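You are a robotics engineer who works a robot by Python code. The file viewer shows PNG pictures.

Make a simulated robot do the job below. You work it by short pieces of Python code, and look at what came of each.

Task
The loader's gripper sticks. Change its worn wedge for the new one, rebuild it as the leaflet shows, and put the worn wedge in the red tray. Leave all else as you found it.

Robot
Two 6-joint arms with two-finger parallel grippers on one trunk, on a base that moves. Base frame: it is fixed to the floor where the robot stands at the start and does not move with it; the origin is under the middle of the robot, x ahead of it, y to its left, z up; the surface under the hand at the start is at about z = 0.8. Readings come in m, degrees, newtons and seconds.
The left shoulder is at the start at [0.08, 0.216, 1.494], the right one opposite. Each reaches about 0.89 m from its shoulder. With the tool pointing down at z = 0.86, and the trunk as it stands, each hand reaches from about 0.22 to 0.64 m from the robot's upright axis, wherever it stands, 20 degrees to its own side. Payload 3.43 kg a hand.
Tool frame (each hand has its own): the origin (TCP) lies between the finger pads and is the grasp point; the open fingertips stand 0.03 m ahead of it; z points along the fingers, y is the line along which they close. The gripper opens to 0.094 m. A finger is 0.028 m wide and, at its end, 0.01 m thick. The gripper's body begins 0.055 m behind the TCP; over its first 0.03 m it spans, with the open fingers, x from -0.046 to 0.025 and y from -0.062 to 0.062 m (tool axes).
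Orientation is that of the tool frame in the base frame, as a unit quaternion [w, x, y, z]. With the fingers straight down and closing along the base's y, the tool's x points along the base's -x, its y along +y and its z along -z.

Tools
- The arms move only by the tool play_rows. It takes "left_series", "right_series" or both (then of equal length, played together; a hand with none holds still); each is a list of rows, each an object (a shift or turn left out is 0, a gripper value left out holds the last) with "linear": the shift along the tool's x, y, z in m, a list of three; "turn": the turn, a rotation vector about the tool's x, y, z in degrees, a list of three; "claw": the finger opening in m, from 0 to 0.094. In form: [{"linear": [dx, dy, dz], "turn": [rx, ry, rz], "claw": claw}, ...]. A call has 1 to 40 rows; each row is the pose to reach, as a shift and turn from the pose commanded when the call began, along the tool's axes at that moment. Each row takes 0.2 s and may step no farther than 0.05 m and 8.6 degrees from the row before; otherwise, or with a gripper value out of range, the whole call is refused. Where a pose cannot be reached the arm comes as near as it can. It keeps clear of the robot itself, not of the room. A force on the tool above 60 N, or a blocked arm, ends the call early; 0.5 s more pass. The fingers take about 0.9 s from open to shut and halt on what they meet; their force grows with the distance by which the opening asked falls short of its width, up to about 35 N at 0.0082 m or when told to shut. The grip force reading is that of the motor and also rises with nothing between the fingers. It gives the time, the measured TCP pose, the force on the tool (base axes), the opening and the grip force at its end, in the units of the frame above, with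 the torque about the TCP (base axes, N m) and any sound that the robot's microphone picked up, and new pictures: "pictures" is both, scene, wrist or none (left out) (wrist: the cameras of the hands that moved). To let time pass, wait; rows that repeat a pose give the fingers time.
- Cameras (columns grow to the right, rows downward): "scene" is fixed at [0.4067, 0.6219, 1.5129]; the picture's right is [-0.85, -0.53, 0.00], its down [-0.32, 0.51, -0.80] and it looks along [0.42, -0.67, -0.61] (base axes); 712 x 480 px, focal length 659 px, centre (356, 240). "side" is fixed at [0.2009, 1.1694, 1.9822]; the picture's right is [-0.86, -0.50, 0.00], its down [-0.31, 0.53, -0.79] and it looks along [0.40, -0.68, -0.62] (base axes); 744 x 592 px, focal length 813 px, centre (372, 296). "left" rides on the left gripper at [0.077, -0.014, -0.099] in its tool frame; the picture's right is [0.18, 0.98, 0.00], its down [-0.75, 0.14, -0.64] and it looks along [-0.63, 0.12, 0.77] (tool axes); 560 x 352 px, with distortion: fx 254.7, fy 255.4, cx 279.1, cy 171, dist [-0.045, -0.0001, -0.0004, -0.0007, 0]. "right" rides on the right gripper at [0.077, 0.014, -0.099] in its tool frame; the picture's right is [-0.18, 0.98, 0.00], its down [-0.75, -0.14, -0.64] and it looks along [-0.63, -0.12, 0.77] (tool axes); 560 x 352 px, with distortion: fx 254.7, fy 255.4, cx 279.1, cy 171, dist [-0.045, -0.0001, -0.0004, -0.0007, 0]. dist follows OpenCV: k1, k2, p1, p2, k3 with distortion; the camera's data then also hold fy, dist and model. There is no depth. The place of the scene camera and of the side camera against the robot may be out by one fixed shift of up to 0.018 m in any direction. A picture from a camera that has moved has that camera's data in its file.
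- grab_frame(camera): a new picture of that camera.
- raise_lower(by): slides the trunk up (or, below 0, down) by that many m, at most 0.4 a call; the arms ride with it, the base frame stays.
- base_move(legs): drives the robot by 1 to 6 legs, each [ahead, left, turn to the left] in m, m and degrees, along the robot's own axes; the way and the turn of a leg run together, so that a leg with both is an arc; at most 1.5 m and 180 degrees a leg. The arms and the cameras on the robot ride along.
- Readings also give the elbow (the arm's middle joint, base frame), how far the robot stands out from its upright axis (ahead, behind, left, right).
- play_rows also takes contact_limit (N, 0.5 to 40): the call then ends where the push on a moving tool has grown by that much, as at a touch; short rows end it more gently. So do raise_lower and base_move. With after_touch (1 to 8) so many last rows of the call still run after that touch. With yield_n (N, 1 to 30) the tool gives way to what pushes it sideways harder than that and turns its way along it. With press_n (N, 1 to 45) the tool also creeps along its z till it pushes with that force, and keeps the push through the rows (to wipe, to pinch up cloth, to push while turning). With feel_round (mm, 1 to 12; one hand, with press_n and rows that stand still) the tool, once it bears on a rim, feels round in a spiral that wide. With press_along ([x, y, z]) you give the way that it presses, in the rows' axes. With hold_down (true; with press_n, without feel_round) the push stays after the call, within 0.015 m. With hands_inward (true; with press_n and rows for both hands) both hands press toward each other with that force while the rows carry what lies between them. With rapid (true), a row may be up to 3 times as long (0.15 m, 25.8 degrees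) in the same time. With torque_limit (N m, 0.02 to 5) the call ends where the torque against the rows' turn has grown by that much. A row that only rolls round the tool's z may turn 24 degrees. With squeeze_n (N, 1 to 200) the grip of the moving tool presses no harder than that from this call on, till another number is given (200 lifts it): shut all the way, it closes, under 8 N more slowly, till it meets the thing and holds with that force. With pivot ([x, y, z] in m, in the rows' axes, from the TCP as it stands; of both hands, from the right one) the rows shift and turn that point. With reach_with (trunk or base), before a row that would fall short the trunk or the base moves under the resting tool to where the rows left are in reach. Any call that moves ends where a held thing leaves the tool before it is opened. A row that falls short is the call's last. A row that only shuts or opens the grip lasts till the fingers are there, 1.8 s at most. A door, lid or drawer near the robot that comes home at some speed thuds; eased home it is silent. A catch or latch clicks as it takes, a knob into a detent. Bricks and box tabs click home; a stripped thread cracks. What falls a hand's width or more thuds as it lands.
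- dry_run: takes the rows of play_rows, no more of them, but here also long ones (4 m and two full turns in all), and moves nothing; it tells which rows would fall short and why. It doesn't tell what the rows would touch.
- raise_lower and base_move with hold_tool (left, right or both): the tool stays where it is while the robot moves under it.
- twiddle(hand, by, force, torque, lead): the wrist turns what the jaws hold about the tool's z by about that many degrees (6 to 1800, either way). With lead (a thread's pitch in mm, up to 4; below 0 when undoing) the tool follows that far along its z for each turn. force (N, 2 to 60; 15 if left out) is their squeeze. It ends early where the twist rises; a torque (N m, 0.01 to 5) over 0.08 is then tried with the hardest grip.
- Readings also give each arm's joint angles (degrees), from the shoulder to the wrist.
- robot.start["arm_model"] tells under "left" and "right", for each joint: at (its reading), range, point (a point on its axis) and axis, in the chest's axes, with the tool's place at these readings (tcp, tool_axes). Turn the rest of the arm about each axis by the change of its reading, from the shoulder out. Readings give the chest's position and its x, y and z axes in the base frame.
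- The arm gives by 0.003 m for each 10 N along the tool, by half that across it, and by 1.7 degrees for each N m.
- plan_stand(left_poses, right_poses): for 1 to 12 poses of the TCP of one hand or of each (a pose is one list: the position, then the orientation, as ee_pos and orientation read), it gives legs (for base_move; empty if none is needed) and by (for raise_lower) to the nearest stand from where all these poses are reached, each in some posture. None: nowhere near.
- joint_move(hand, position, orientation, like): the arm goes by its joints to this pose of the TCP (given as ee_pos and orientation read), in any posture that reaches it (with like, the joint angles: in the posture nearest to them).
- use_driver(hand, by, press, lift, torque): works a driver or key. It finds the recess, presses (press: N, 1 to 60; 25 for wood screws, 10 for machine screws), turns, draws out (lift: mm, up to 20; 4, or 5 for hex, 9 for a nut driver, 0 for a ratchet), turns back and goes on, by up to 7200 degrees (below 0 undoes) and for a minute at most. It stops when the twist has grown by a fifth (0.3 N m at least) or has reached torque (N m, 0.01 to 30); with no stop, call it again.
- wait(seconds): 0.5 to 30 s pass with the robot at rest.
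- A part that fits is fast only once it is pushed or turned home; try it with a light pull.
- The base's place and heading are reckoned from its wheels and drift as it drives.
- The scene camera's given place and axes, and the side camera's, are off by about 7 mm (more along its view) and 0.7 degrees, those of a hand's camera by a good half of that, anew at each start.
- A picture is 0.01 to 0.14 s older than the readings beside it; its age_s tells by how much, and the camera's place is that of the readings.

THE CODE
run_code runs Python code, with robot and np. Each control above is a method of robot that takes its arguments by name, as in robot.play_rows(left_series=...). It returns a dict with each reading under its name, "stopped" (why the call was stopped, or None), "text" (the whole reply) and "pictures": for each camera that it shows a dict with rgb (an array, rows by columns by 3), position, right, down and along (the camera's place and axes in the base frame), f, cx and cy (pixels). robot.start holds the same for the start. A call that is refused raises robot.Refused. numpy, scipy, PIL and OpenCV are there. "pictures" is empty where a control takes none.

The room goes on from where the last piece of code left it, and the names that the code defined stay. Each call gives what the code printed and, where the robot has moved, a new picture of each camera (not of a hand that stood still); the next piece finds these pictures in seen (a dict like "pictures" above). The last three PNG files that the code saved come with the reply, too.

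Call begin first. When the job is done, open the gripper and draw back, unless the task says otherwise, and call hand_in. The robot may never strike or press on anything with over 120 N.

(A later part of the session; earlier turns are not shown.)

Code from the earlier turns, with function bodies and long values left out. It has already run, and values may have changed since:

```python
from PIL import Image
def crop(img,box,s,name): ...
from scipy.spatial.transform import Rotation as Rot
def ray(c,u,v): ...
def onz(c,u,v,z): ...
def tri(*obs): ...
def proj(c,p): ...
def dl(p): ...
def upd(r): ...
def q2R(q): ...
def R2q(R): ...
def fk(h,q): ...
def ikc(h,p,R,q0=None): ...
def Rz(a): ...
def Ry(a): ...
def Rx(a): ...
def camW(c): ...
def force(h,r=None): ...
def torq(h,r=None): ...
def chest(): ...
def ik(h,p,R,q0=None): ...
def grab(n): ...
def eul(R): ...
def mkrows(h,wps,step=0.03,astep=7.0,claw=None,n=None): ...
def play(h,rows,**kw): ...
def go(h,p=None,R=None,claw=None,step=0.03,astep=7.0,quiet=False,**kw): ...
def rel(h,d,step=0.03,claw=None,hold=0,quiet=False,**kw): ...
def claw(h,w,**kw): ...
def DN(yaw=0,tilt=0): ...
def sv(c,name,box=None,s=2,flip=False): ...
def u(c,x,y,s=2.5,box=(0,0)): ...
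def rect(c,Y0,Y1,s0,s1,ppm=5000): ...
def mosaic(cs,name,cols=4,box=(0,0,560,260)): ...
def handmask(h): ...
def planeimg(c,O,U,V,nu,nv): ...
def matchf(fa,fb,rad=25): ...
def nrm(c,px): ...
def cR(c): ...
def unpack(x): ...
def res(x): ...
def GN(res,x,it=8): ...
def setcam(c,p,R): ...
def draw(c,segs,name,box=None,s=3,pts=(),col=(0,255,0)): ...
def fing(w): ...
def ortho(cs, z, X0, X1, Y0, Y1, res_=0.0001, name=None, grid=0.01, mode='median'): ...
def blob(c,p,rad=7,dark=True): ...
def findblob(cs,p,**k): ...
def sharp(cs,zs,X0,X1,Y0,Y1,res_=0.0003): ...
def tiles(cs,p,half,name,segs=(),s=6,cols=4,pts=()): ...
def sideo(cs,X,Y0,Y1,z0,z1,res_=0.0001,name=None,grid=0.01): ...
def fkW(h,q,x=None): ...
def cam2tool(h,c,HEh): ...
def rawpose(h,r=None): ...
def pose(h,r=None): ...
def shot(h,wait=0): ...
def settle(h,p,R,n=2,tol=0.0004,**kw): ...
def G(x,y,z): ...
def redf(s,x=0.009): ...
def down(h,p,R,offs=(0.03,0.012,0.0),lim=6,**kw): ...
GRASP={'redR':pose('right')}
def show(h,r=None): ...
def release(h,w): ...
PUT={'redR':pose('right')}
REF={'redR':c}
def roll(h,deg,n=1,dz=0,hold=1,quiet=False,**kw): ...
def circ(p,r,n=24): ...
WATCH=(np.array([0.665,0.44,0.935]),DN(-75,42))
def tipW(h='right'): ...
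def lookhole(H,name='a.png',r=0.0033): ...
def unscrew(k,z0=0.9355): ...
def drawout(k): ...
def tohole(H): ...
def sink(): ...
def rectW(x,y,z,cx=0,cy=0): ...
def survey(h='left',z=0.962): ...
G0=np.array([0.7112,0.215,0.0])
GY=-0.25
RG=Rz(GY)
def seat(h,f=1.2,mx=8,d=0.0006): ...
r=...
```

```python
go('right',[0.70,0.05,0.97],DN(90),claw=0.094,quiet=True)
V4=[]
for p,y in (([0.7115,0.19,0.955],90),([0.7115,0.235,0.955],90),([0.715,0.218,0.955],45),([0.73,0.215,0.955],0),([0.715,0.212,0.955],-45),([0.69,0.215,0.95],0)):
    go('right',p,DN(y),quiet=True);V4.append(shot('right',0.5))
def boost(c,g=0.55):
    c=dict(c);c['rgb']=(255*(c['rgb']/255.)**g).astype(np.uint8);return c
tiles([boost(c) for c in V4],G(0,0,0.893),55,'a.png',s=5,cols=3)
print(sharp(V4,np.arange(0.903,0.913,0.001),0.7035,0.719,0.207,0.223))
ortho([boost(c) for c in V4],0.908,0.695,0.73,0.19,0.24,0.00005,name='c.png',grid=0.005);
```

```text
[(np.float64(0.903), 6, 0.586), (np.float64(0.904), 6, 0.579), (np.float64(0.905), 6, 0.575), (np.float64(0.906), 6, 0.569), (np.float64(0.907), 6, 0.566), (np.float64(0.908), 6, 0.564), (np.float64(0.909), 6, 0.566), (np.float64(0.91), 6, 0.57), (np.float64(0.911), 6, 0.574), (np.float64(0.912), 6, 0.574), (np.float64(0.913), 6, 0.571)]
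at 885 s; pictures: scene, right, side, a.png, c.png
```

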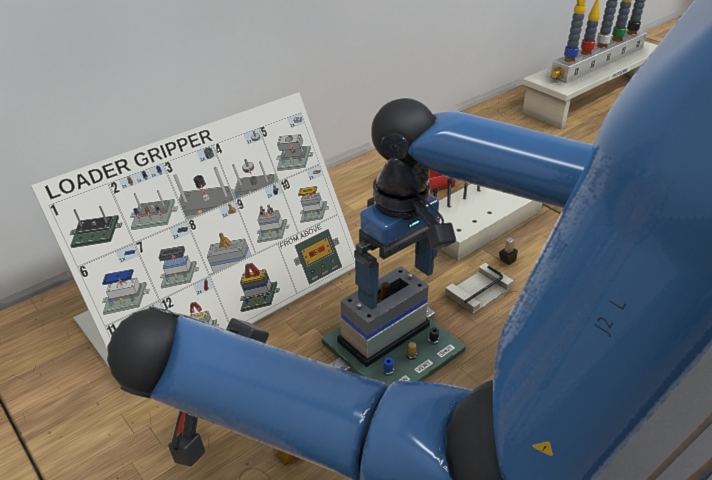

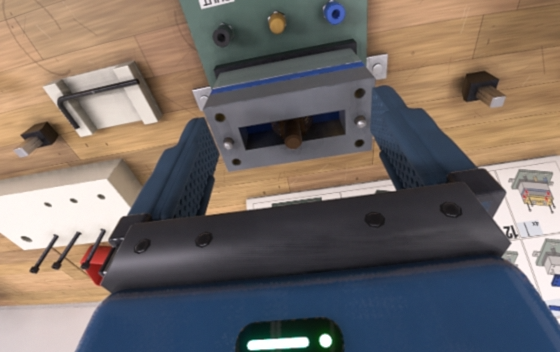

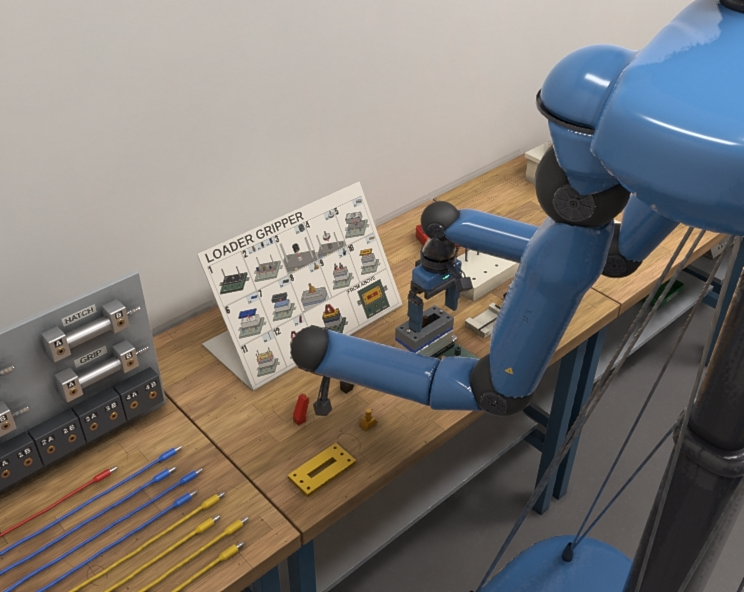

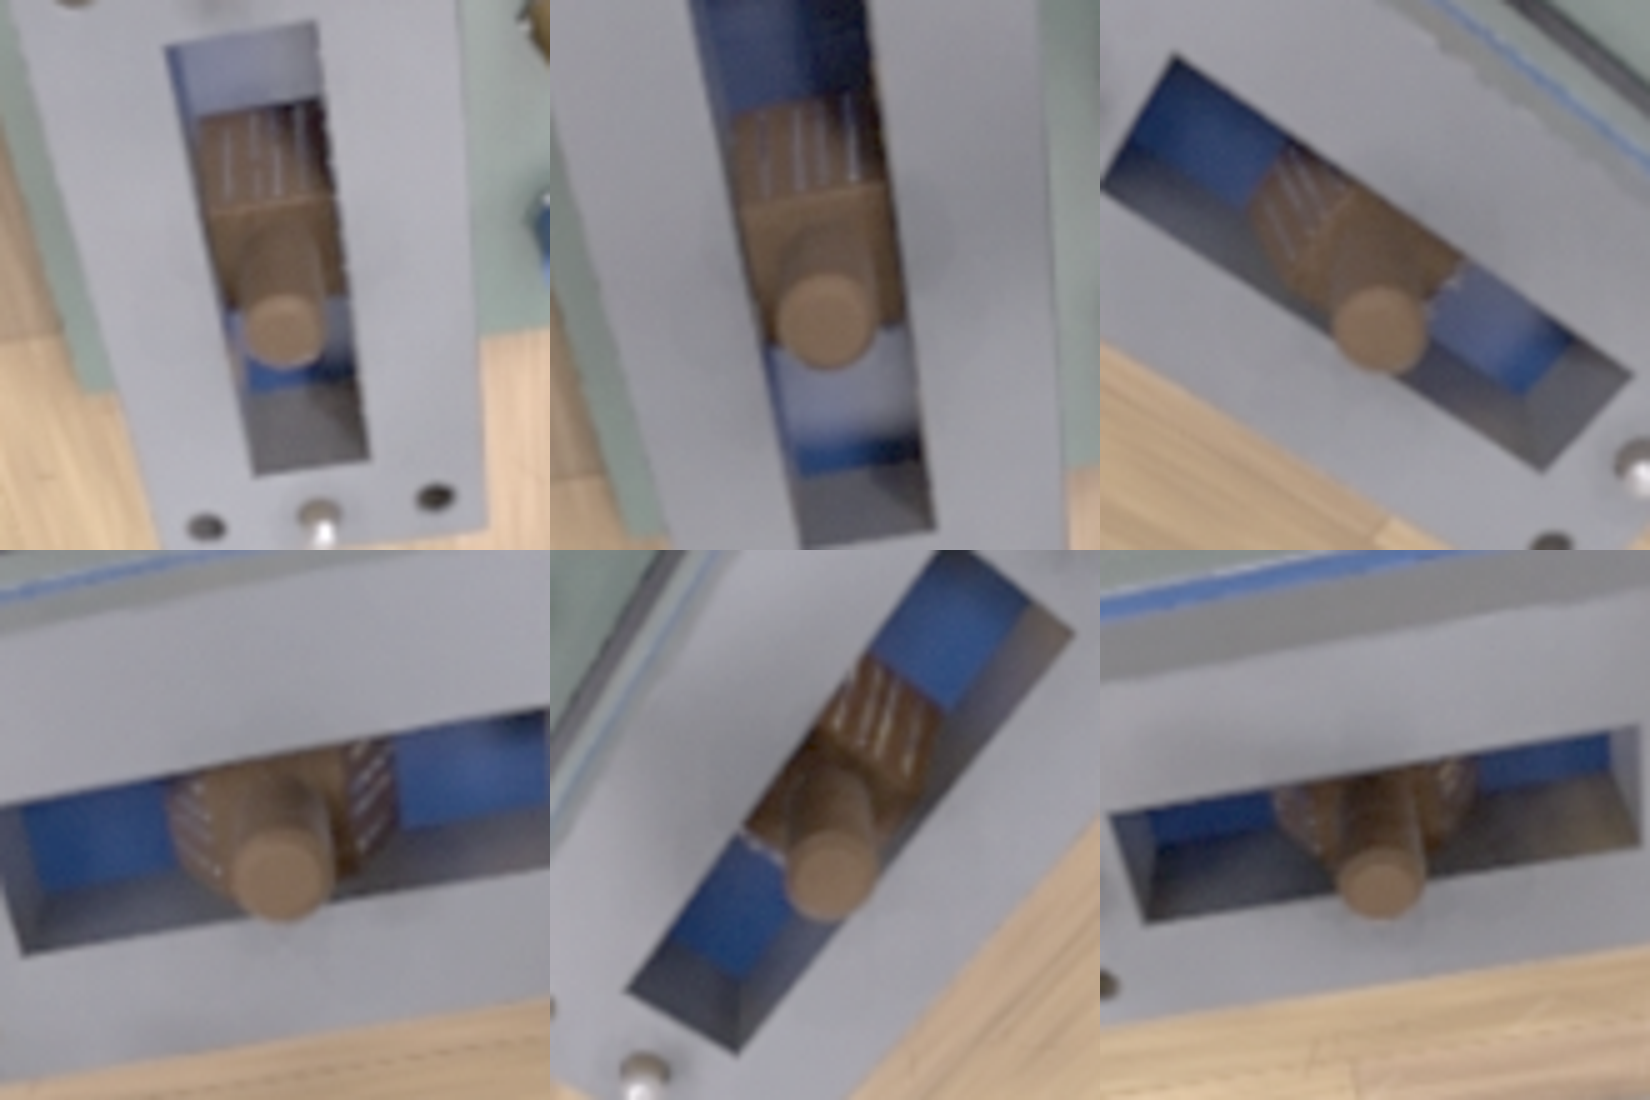

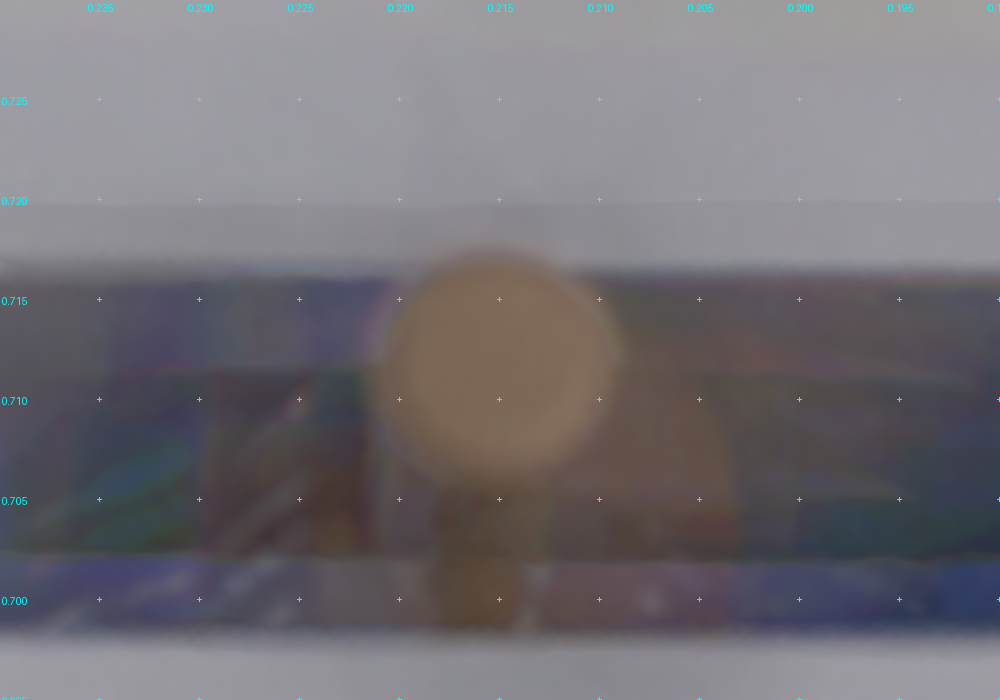

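```python
go('right',G(0,0,0.965),DN(90+GY),claw=0.026,quiet=True)
down('right',G(0.0002,0,0.927),DN(90+GY),offs=(0.022,0.009,0))
claw('right',0)
GRASP['worn']=pose('right');GR_worn=shot('right')
for i in range(7):
    r=rel('right',[0,0,0.0015],contact_limit=20,hold=2)
    if r['stopped'] or abs(force('right')[2])>20: break
```

```text
r p [0.7116 0.2149 0.9271] ang [89.51 -0.18 -0.02] F [-0.4 -0.2  0.4] T [-0.03  0.01  0.  ] w 0.0261 gf 0.1 t 890.5  
r p [0.7108 0.2158 0.9267] ang [89.55  0.1   0.42] F [ 0.3 -0.2 -0.7] T [-0.01  0.01  0.05] w 0.0109 gf 35.1 t 891.7  
r p [0.7112 0.2154 0.9286] ang [89.55  0.19  0.39] F [ 0.5 -0.  -0.7] T [ 0.04  0.05 -0.01] w 0.0109 gf 34.9 t 892.5  
r p [0.7116 0.2148 0.9298] ang [89.49  0.13  0.36] F [ 0.2 -0.2 -1. ] T [ 0.02 -0.02  0.01] w 0.0109 gf 34.7 t 893.3  
r p [0.7114 0.2148 0.9311] ang [89.49  0.13  0.36] F [-0.5  0.  -1. ] T [ 0.03 -0.01  0.02] w 0.0109 gf 35.5 t 894.1  
r p [0.7116 0.2151 0.9321] ang [89.49 -0.01  0.38] F [-0.8  0.3 -0.8] T [ 0.03 -0.    0.04] w 0.0109 gf 34.8 t 894.9  
r p [0.7112 0.214  0.9341] ang [89.49  0.13  0.36] F [ 0.5 -0.3 -0.9] T [ 0.03  0.01 -0.01] w 0.0109 gf 34.8 t 895.7  
r p [0.7109 0.2142 0.9347] ang [89.49  0.08  0.33] F [ 0.1 -0.3 -1.3] T [-0.01  0.01  0.01] w 0.0109 gf 34.9 t 896.5  
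r p [0.7116 0.2146 0.936 ] ang [89.49  0.13  0.36] F [ 0.2 -0.8 -1.2] T [-0.01  0.02  0.  ] w 0.0109 gf 35.0 t 897.3
at 897 s; pictures: scene, right, side
```

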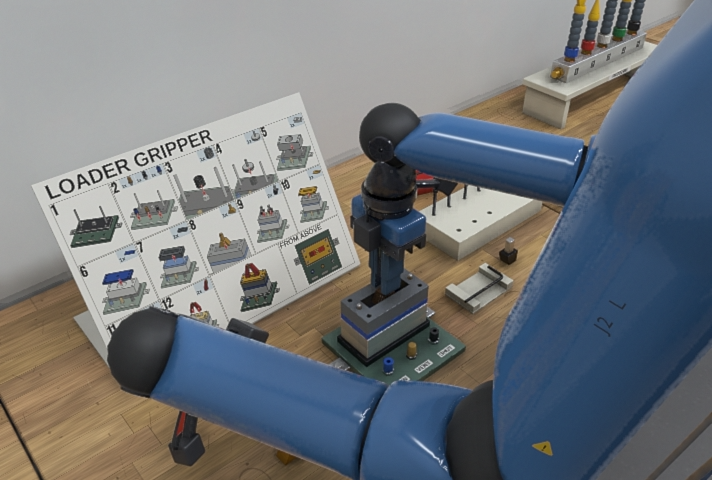

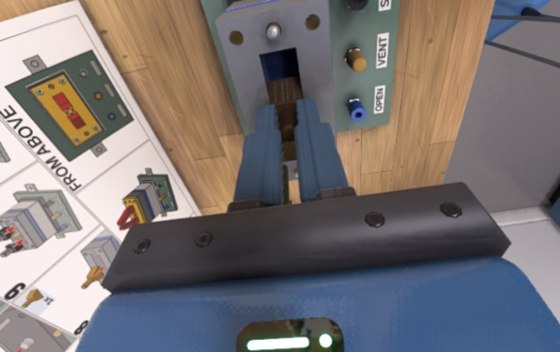

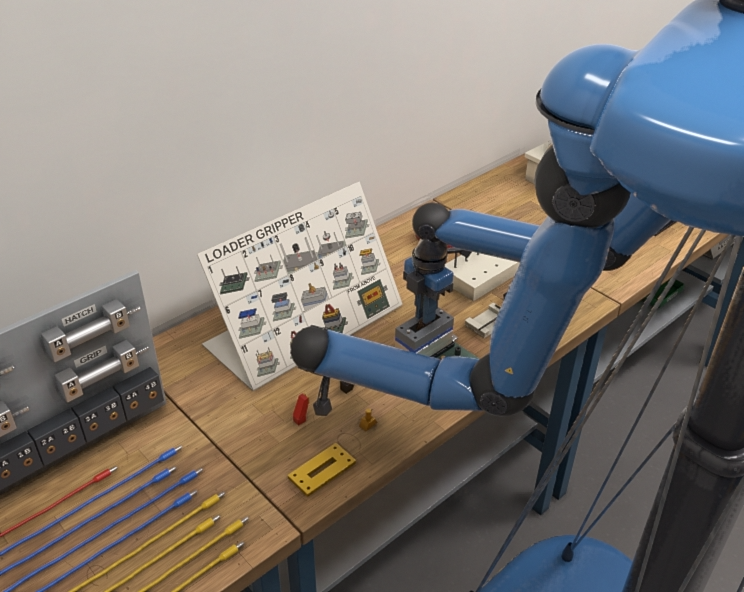

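```python
r=rel('right',[0,0,0.04],step=0.005,contact_limit=5)
if not r['stopped']:
    c=shot('left');u0,v0=proj(c,G(0,0,0.915)).astype(int);sv(boost(c,0.7),'b.png',(u0-50,v0-40,u0+50,v0+40),9,True)
    go('right',[0.66,0.08,0.975],DN(90),quiet=True)
    go('right',[0.59,-0.02,0.92],DN(90),quiet=True)
    down('right',[0.59,-0.02,0.862],DN(90),offs=(0.02,0.0),lim=3)
    r=rel('right',[0,0,-0.014],step=0.001,contact_limit=2.5)
    if seat('right'):
        PUT['worn']=pose('right');release('right',0.026);rel('right',[0,0,0.04],step=0.01,quiet=True);REF['worn']=shot('right')
        go('right',[0.62,0.04,0.97],DN(90),claw=0.094,quiet=True)
        V5=[]
        for p,y in (([0.7115,0.20,0.955],90),([0.7115,0.24,0.955],90),([0.745,0.215,0.955],0)):
            go('right',p,DN(y),quiet=True);V5.append(shot('right',0.5))
        tiles([boost(c) for c in V5],G(0,0,0.88),55,'a.png',s=5,cols=3,pts=[G(0,0,0.872),G(0,0,0.88)])
```

```text
r p [0.7119 0.215  0.9773] ang [89.45  0.14  0.36] F [-0.   0.1 -0.3] T [ 0.03 -0.01 -0.01] w 0.0109 gf 35.3 t 899.3  
r p [ 0.5907 -0.0195  0.8624] ang [90.07  0.02  0.2 ] F [-0.1  0.3 -0.5] T [ 0.01 -0.01 -0.01] w 0.0109 gf 34.9 t 905.7  
r p [ 0.5903 -0.0194  0.8565] ang [90.06 -0.11  0.31] F [0.6 0.4 1.2] T [ 0.01  0.01 -0.01] w 0.0109 gf 34.7 t 907.7 TOUCH in row 8 ( 
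  z 0.8565 Fz 0.2  z 0.8565 Fz 3.3
r p [ 0.5908 -0.0193  0.8564] ang [90.06 -0.11  0.31] F [ 0.2 -1.   0.3] T [ 0.02 -0.   -0.02] w 0.0257 gf 0.1 t 911.5
at 921 s; pictures: scene, right, side, b.png, a.png
```

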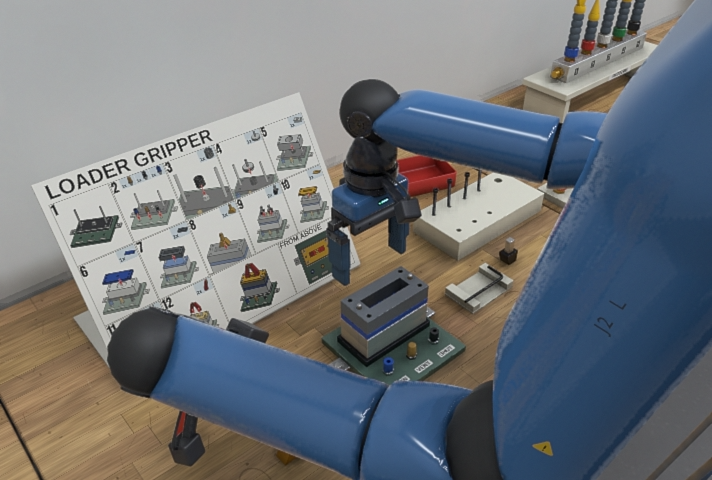

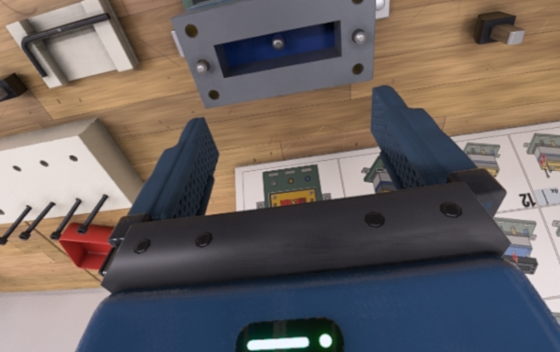

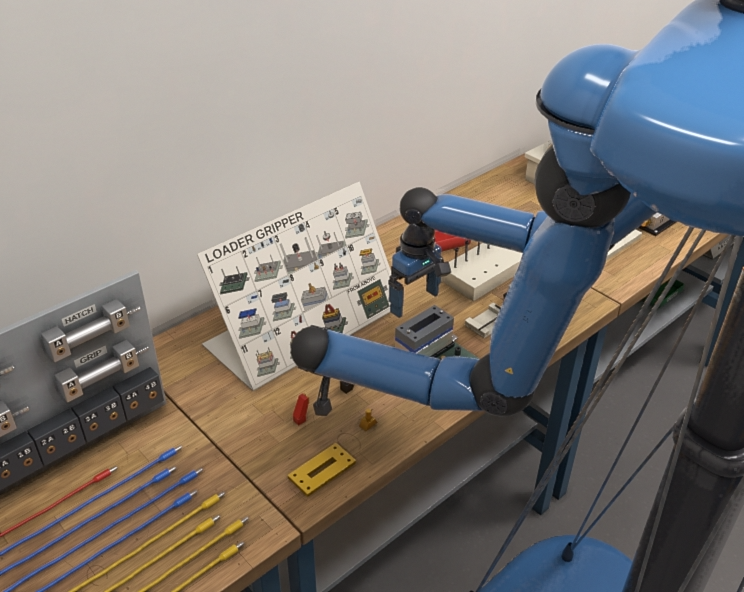

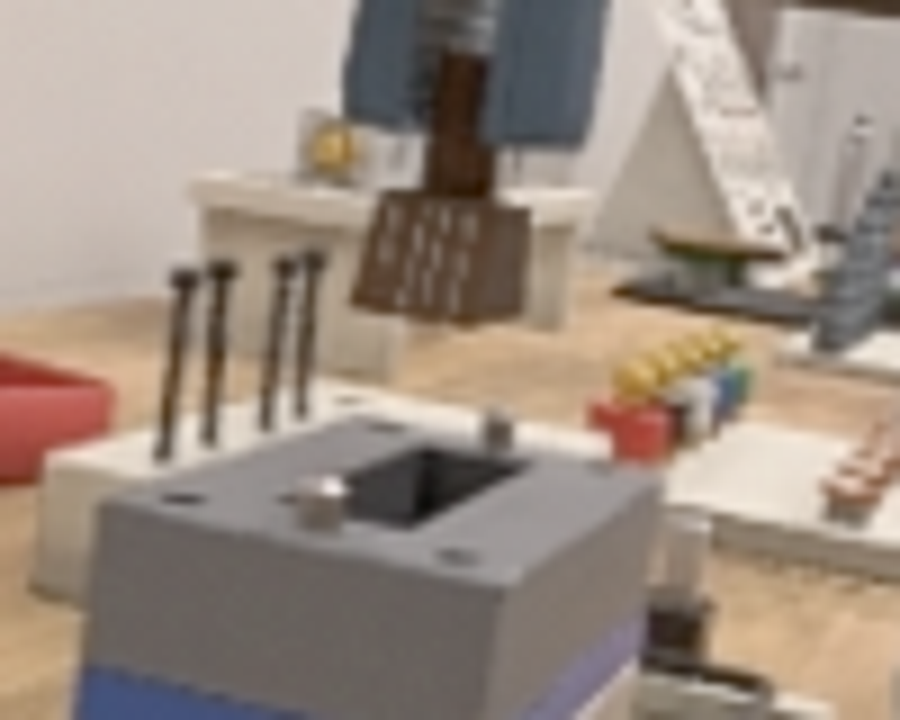

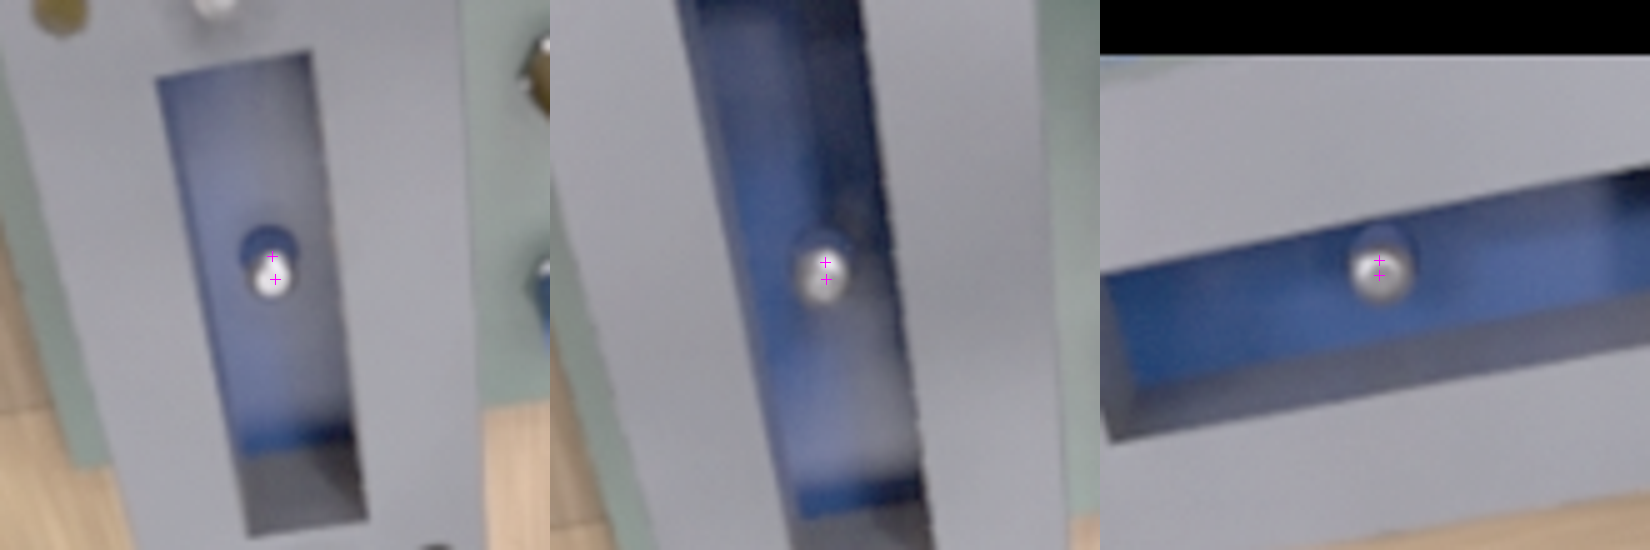

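```python
WATCHR=(np.array([0.665,-0.0,0.945]),DN(75,40))
go('right',[0.70,0.08,0.98],DN(50,10),quiet=True)
print(ik('right',*WATCHR));go('right',*WATCHR)
V6=[]
go('left',[0.65,0.45,0.93],DN(-90),quiet=True)
for p,y in (([0.645,0.435,0.89],-90),([0.645,0.435,0.89],-45),([0.645,0.437,0.89],0),([0.645,0.44,0.895],50)):
    go('left',p,DN(y),quiet=True);V6.append(shot('left',0.5))
tiles(V6,[0.645,0.437,0.82],45,'a.png',s=5,cols=4)
print(sharp(V6,np.arange(0.833,0.843,0.001),0.635,0.655,0.428,0.448))
ortho(V6,0.8,0.62,0.67,0.41,0.465,0.00005,name='b.png',grid=0.005);
ortho(V6,0.838,0.62,0.67,0.41,0.465,0.00005,name='c.png',grid=0.005);
```

```text
(array([ 17.949 ,   0.6313,   0.    ,  90.5952,  39.9719, -92.8531, -91.4622]), 9.813665938378134e-13)
r p [ 0.6652 -0.      0.9449] ang [74.89  9.56 38.6 ] F [-0.5 -0.2  0.1] T [0.   0.02 0.02] w 0.0943 gf 0.1 t 925.0  
[(np.float64(0.833), 4, 0.54), (np.float64(0.834), 4, 0.52), (np.float64(0.835), 4, 0.501), (np.float64(0.836), 4, 0.479), (np.float64(0.837), 4, 0.458), (np.float64(0.838), 4, 0.444), (np.float64(0.839), 4, 0.451), (np.float64(0.84), 4, 0.495), (np.float64(0.841), 4, 0.563), (np.float64(0.842), 4, 0.621), (np.float64(0.843), 4, 0.662)]
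at 935 s; pictures: scene, right, left, side, a.png, b.png, c.png
```

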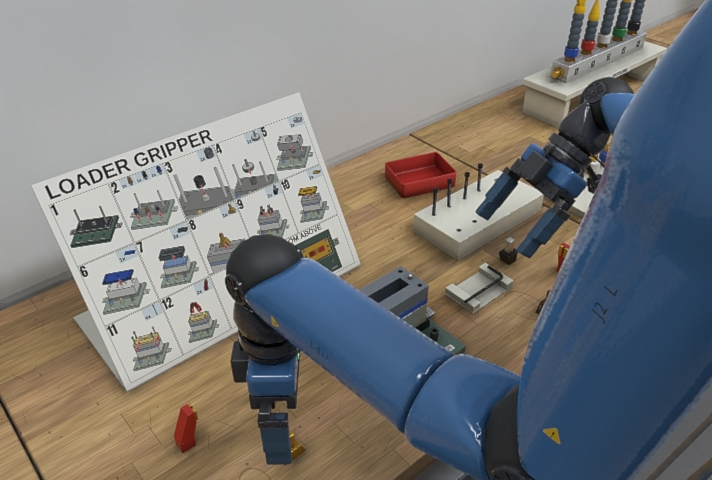

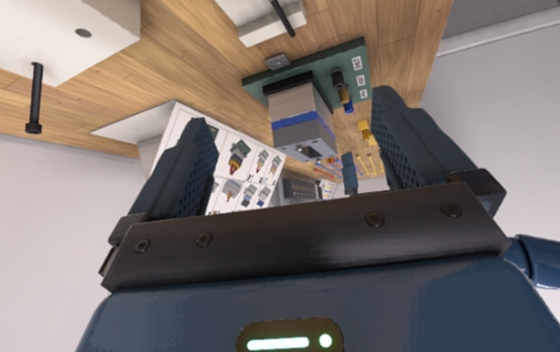

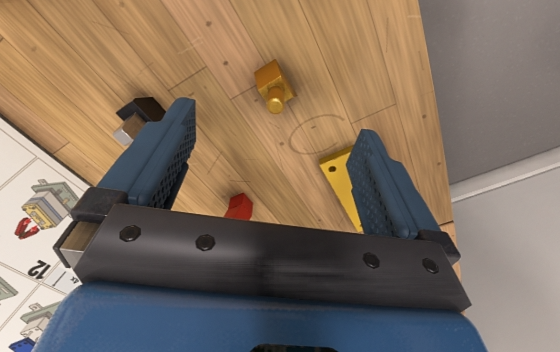

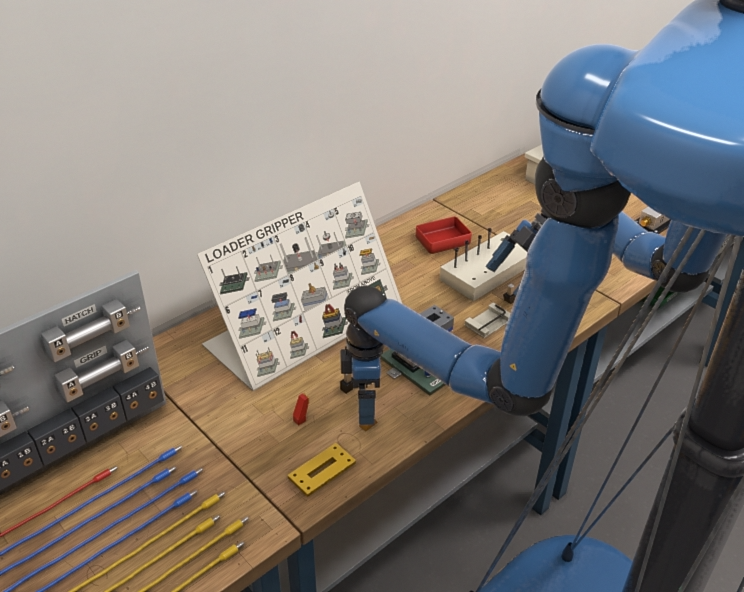

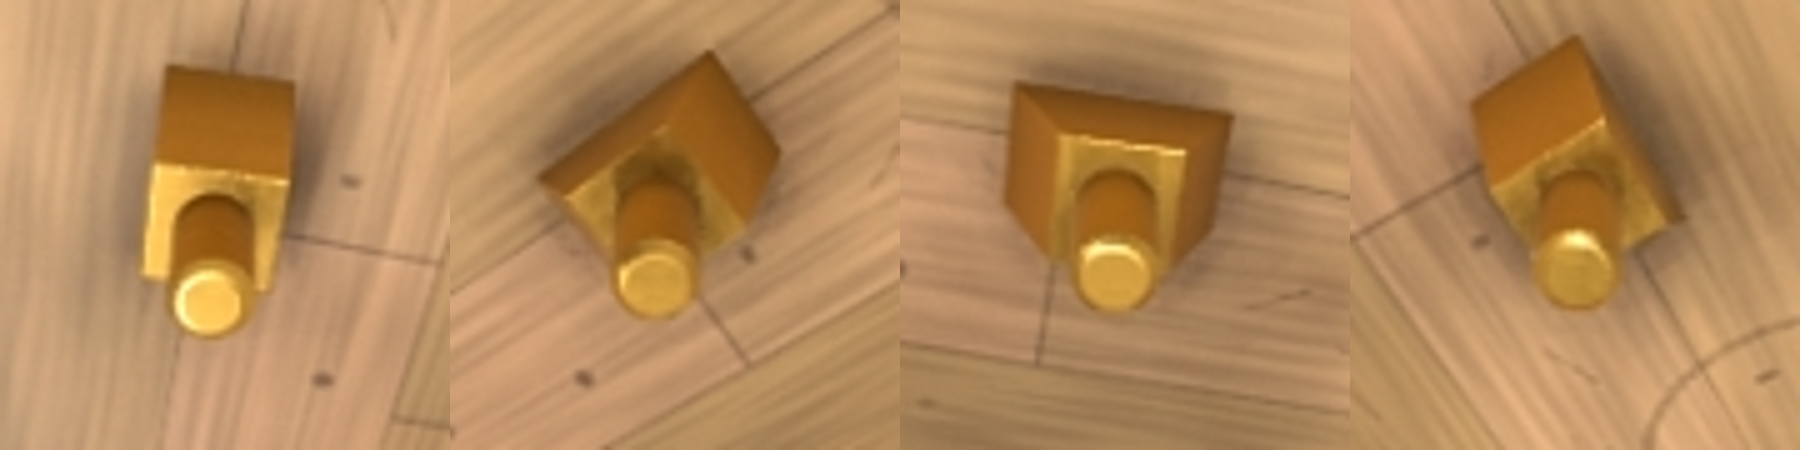

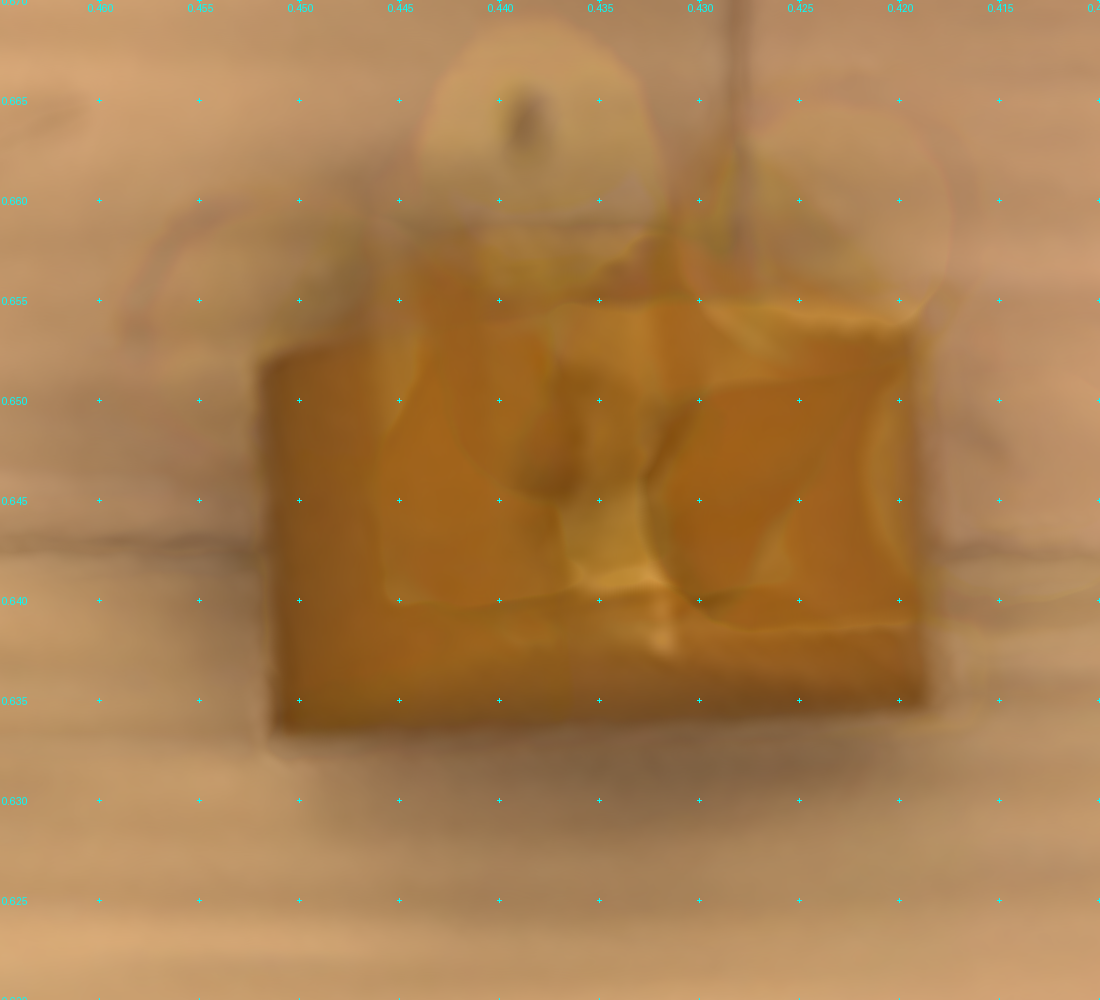

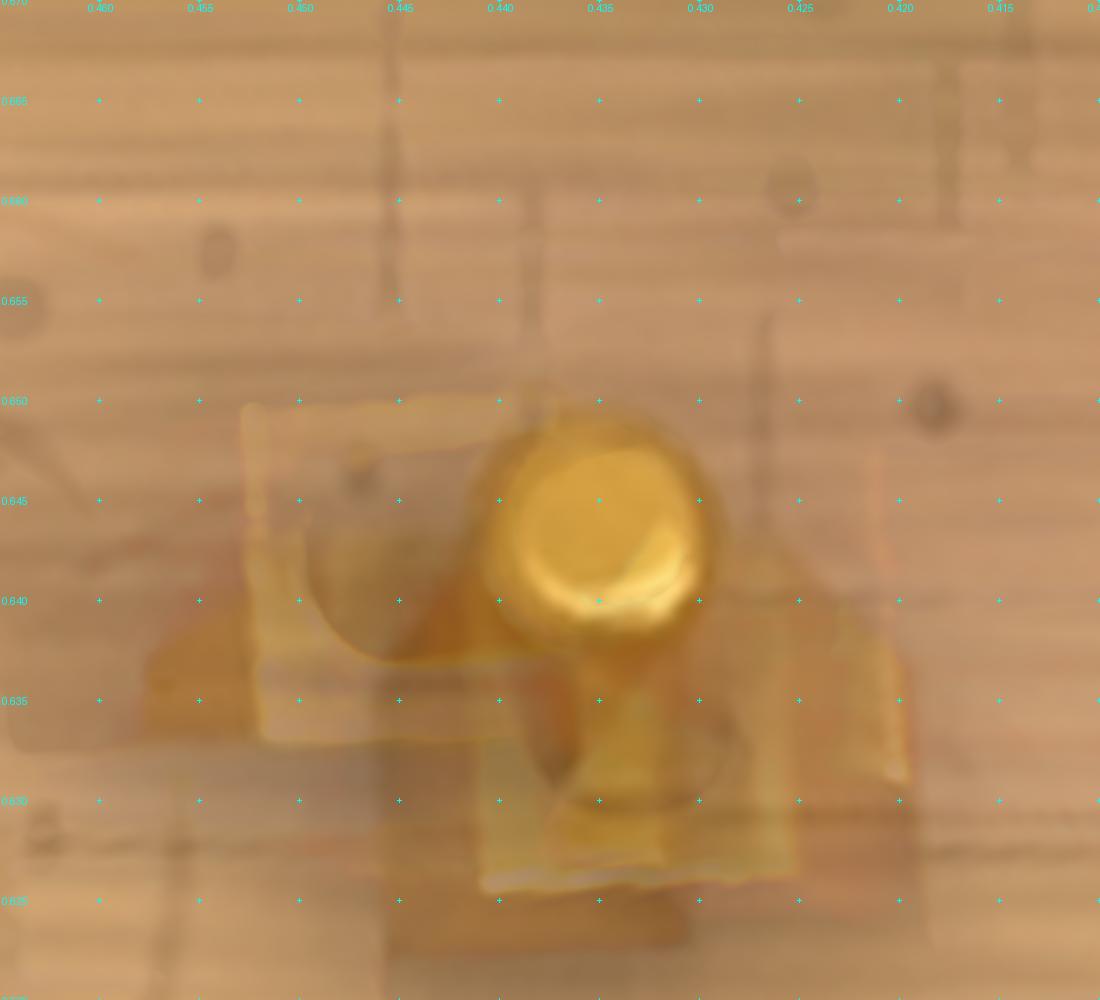

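```python
WN=np.array([0.6432,0.4352,0.8]);WY=2.6
def wedgeM(p,R):
    f=lambda x,y,z:p+R@np.array([x,y,z])
    return [[f(a*0.0095,b*0.0165,0) for a,b in ((1,1),(1,-1),(-1,-1),(-1,1),(1,1))],[f(a*0.0095,b*0.009,0.0185) for a,b in ((1,1),(1,-1),(-1,-1),(-1,1),(1,1))],circ(f(0,0,0.038),0.006)]
go('left',WN+[0,0,0.095],DN(-90+WY),claw=0.026,quiet=True)
down('left',WN+[0.0002,0,0.0565],DN(-90+WY),offs=(0.022,0.009,0))
c=shot('left');draw(c,wedgeM(WN,Rz(WY)),'a.png',(220,60,340,180),8)
claw('left',0)
c=shot('left');GR_new=c;GRASP['new']=(c['tp'],c['tR']);draw(c,wedgeM(WN,Rz(WY)),'b.png',(220,60,340,180),8);
```

```text
l p [0.6426 0.4353 0.8561] ang [-87.26   0.01  -0.16] F [-0.1 -0.3  0.3] T [-0.01  0.03  0.  ] w 0.0255 gf 0.0 t 942.6  
l p [0.6427 0.4353 0.8567] ang [-87.26   0.01  -0.16] F [0.2 0.5 0.6] T [0.04 0.04 0.01] w 0.0108 gf 34.7 t 943.5
at 944 s; pictures: scene, left, side, a.png, b.png
```

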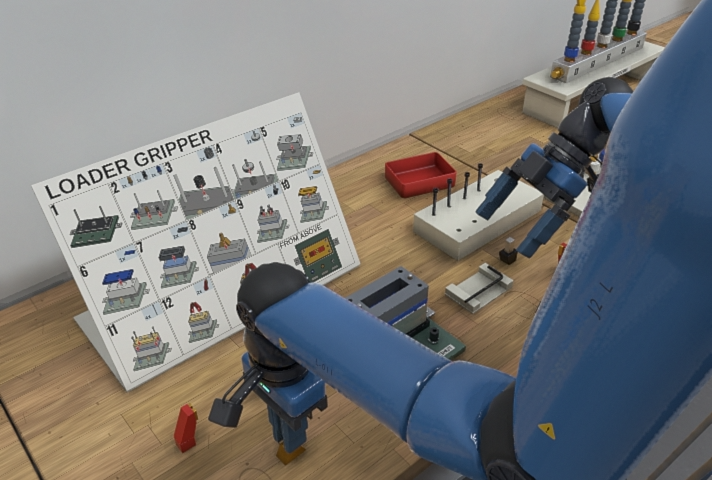

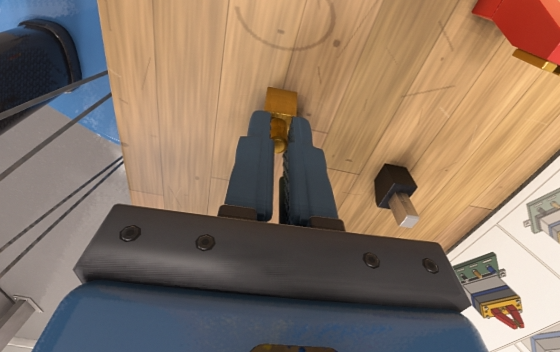

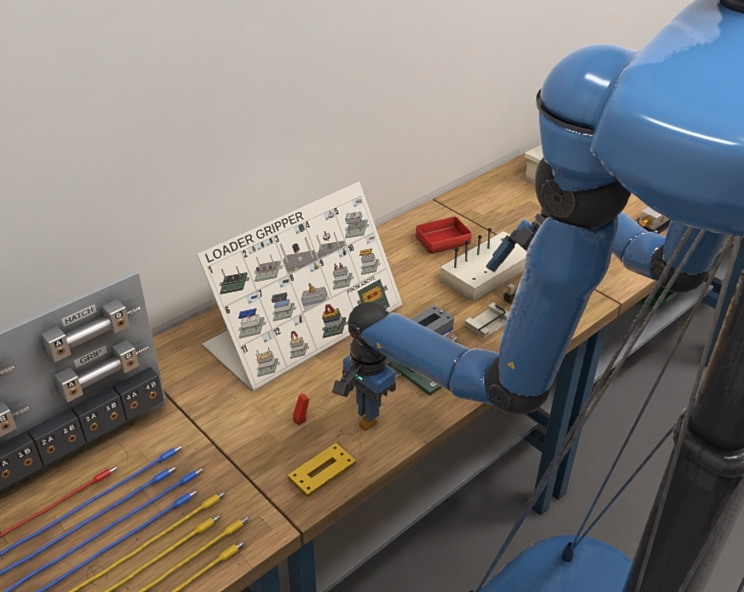

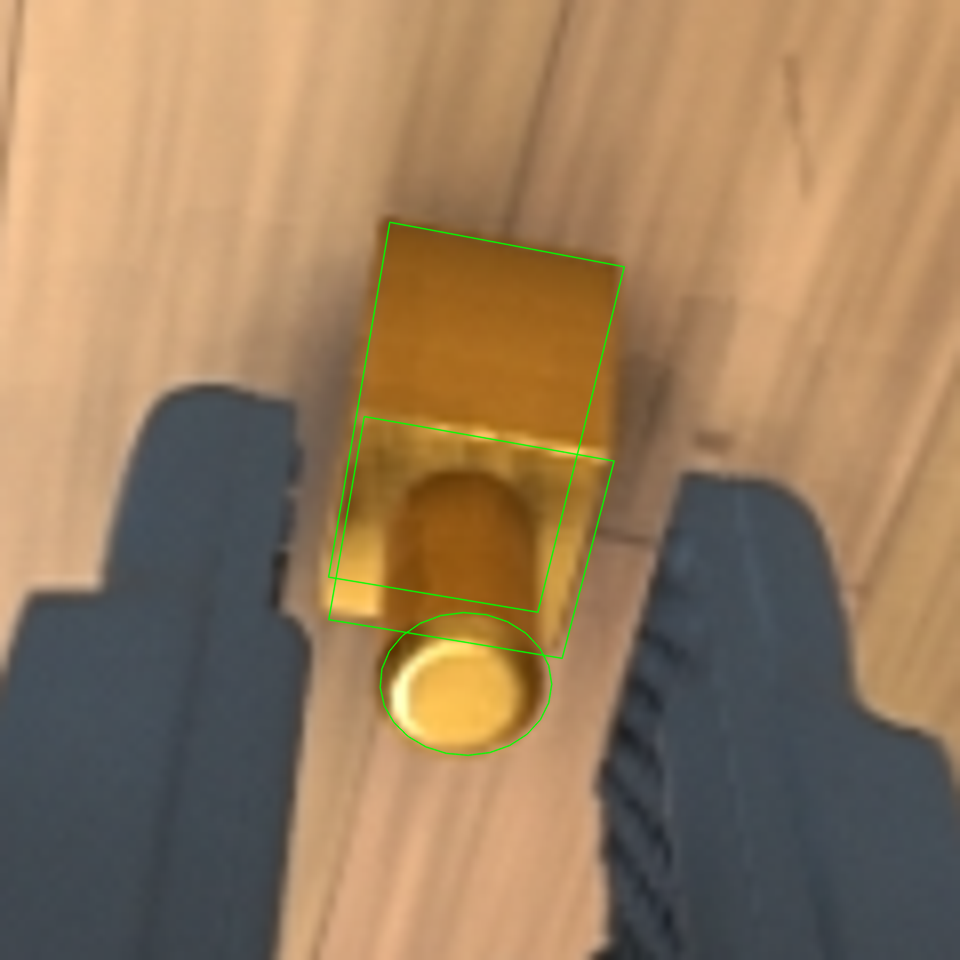

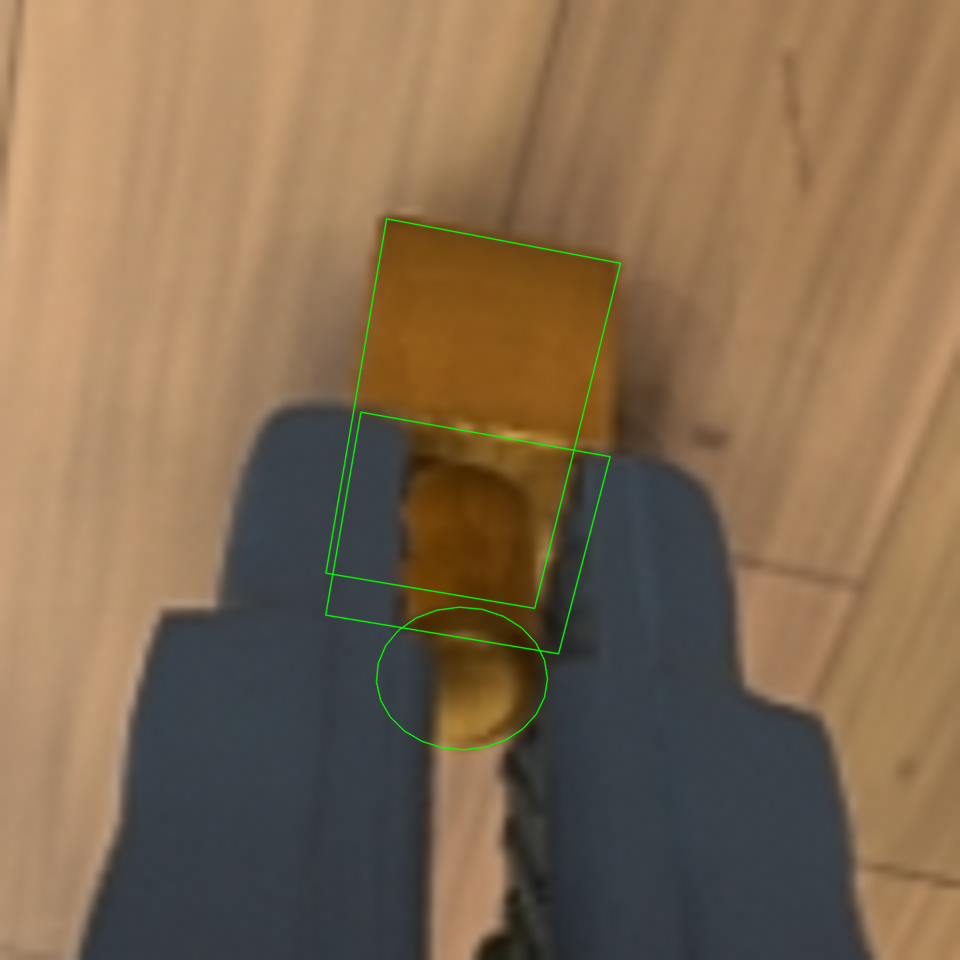

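```python
def inhand(c,p,R): return (c['tR'].T@(np.array(p)-c['tp']),c['tR'].T@R)
def toolfor(T,p,R):
    Rt=R@T[1].T;return np.array(p)-Rt@T[0],Rt
def objW(T,p,R): return p+R@T[0],R@T[1]
Tn=inhand(GR_new,WN+[0,0.0002,0],Rz(WY));print(Tn[0])
rel('left',[0,0,0.05],step=0.01,quiet=True)
go('left',[0.66,0.38,0.985],DN(-90),quiet=True)
p,R=toolfor(Tn,G(0,0,0.897),RG)
go('left',p+[0,0,0.03],R,quiet=True)
down('left',p,R,offs=(0.015,0.006,0),lim=3)
def lookslot(h,T,model,name='a.png',box=(215,40,345,170)):
    c=shot(h);po,Ro=objW(T,c['tp'],c['tR']);print('obj-G mm',(RG.T@(po-G0))*1e3,'rot',np.degrees(Rot.from_matrix(RG.T@Ro).as_rotvec()))
    b=boost(c,0.7)
    a=draw(b,model(po,Ro)+[rectW(0.01,0.038,0.894)],None,box,7);d=draw(b,[],None,box,7)
    Image.fromarray(np.hstack([a,d])).save(name);return c
c=lookslot('left',Tn,wedgeM)
```

```text
[0.0004 0.0005 0.0567]
l p [0.7117 0.2148 0.9538] ang [-89.71  -0.21  -0.11] F [ 0.6 -0.1 -0.5] T [-0.01  0.02 -0.01] w 0.0108 gf 34.9 t 950.5  
obj-G mm [  0.7907  -0.1203 897.17  ] rot [0.0236 0.2235 0.3829]
at 950 s; pictures: scene, left, side, a.png
```

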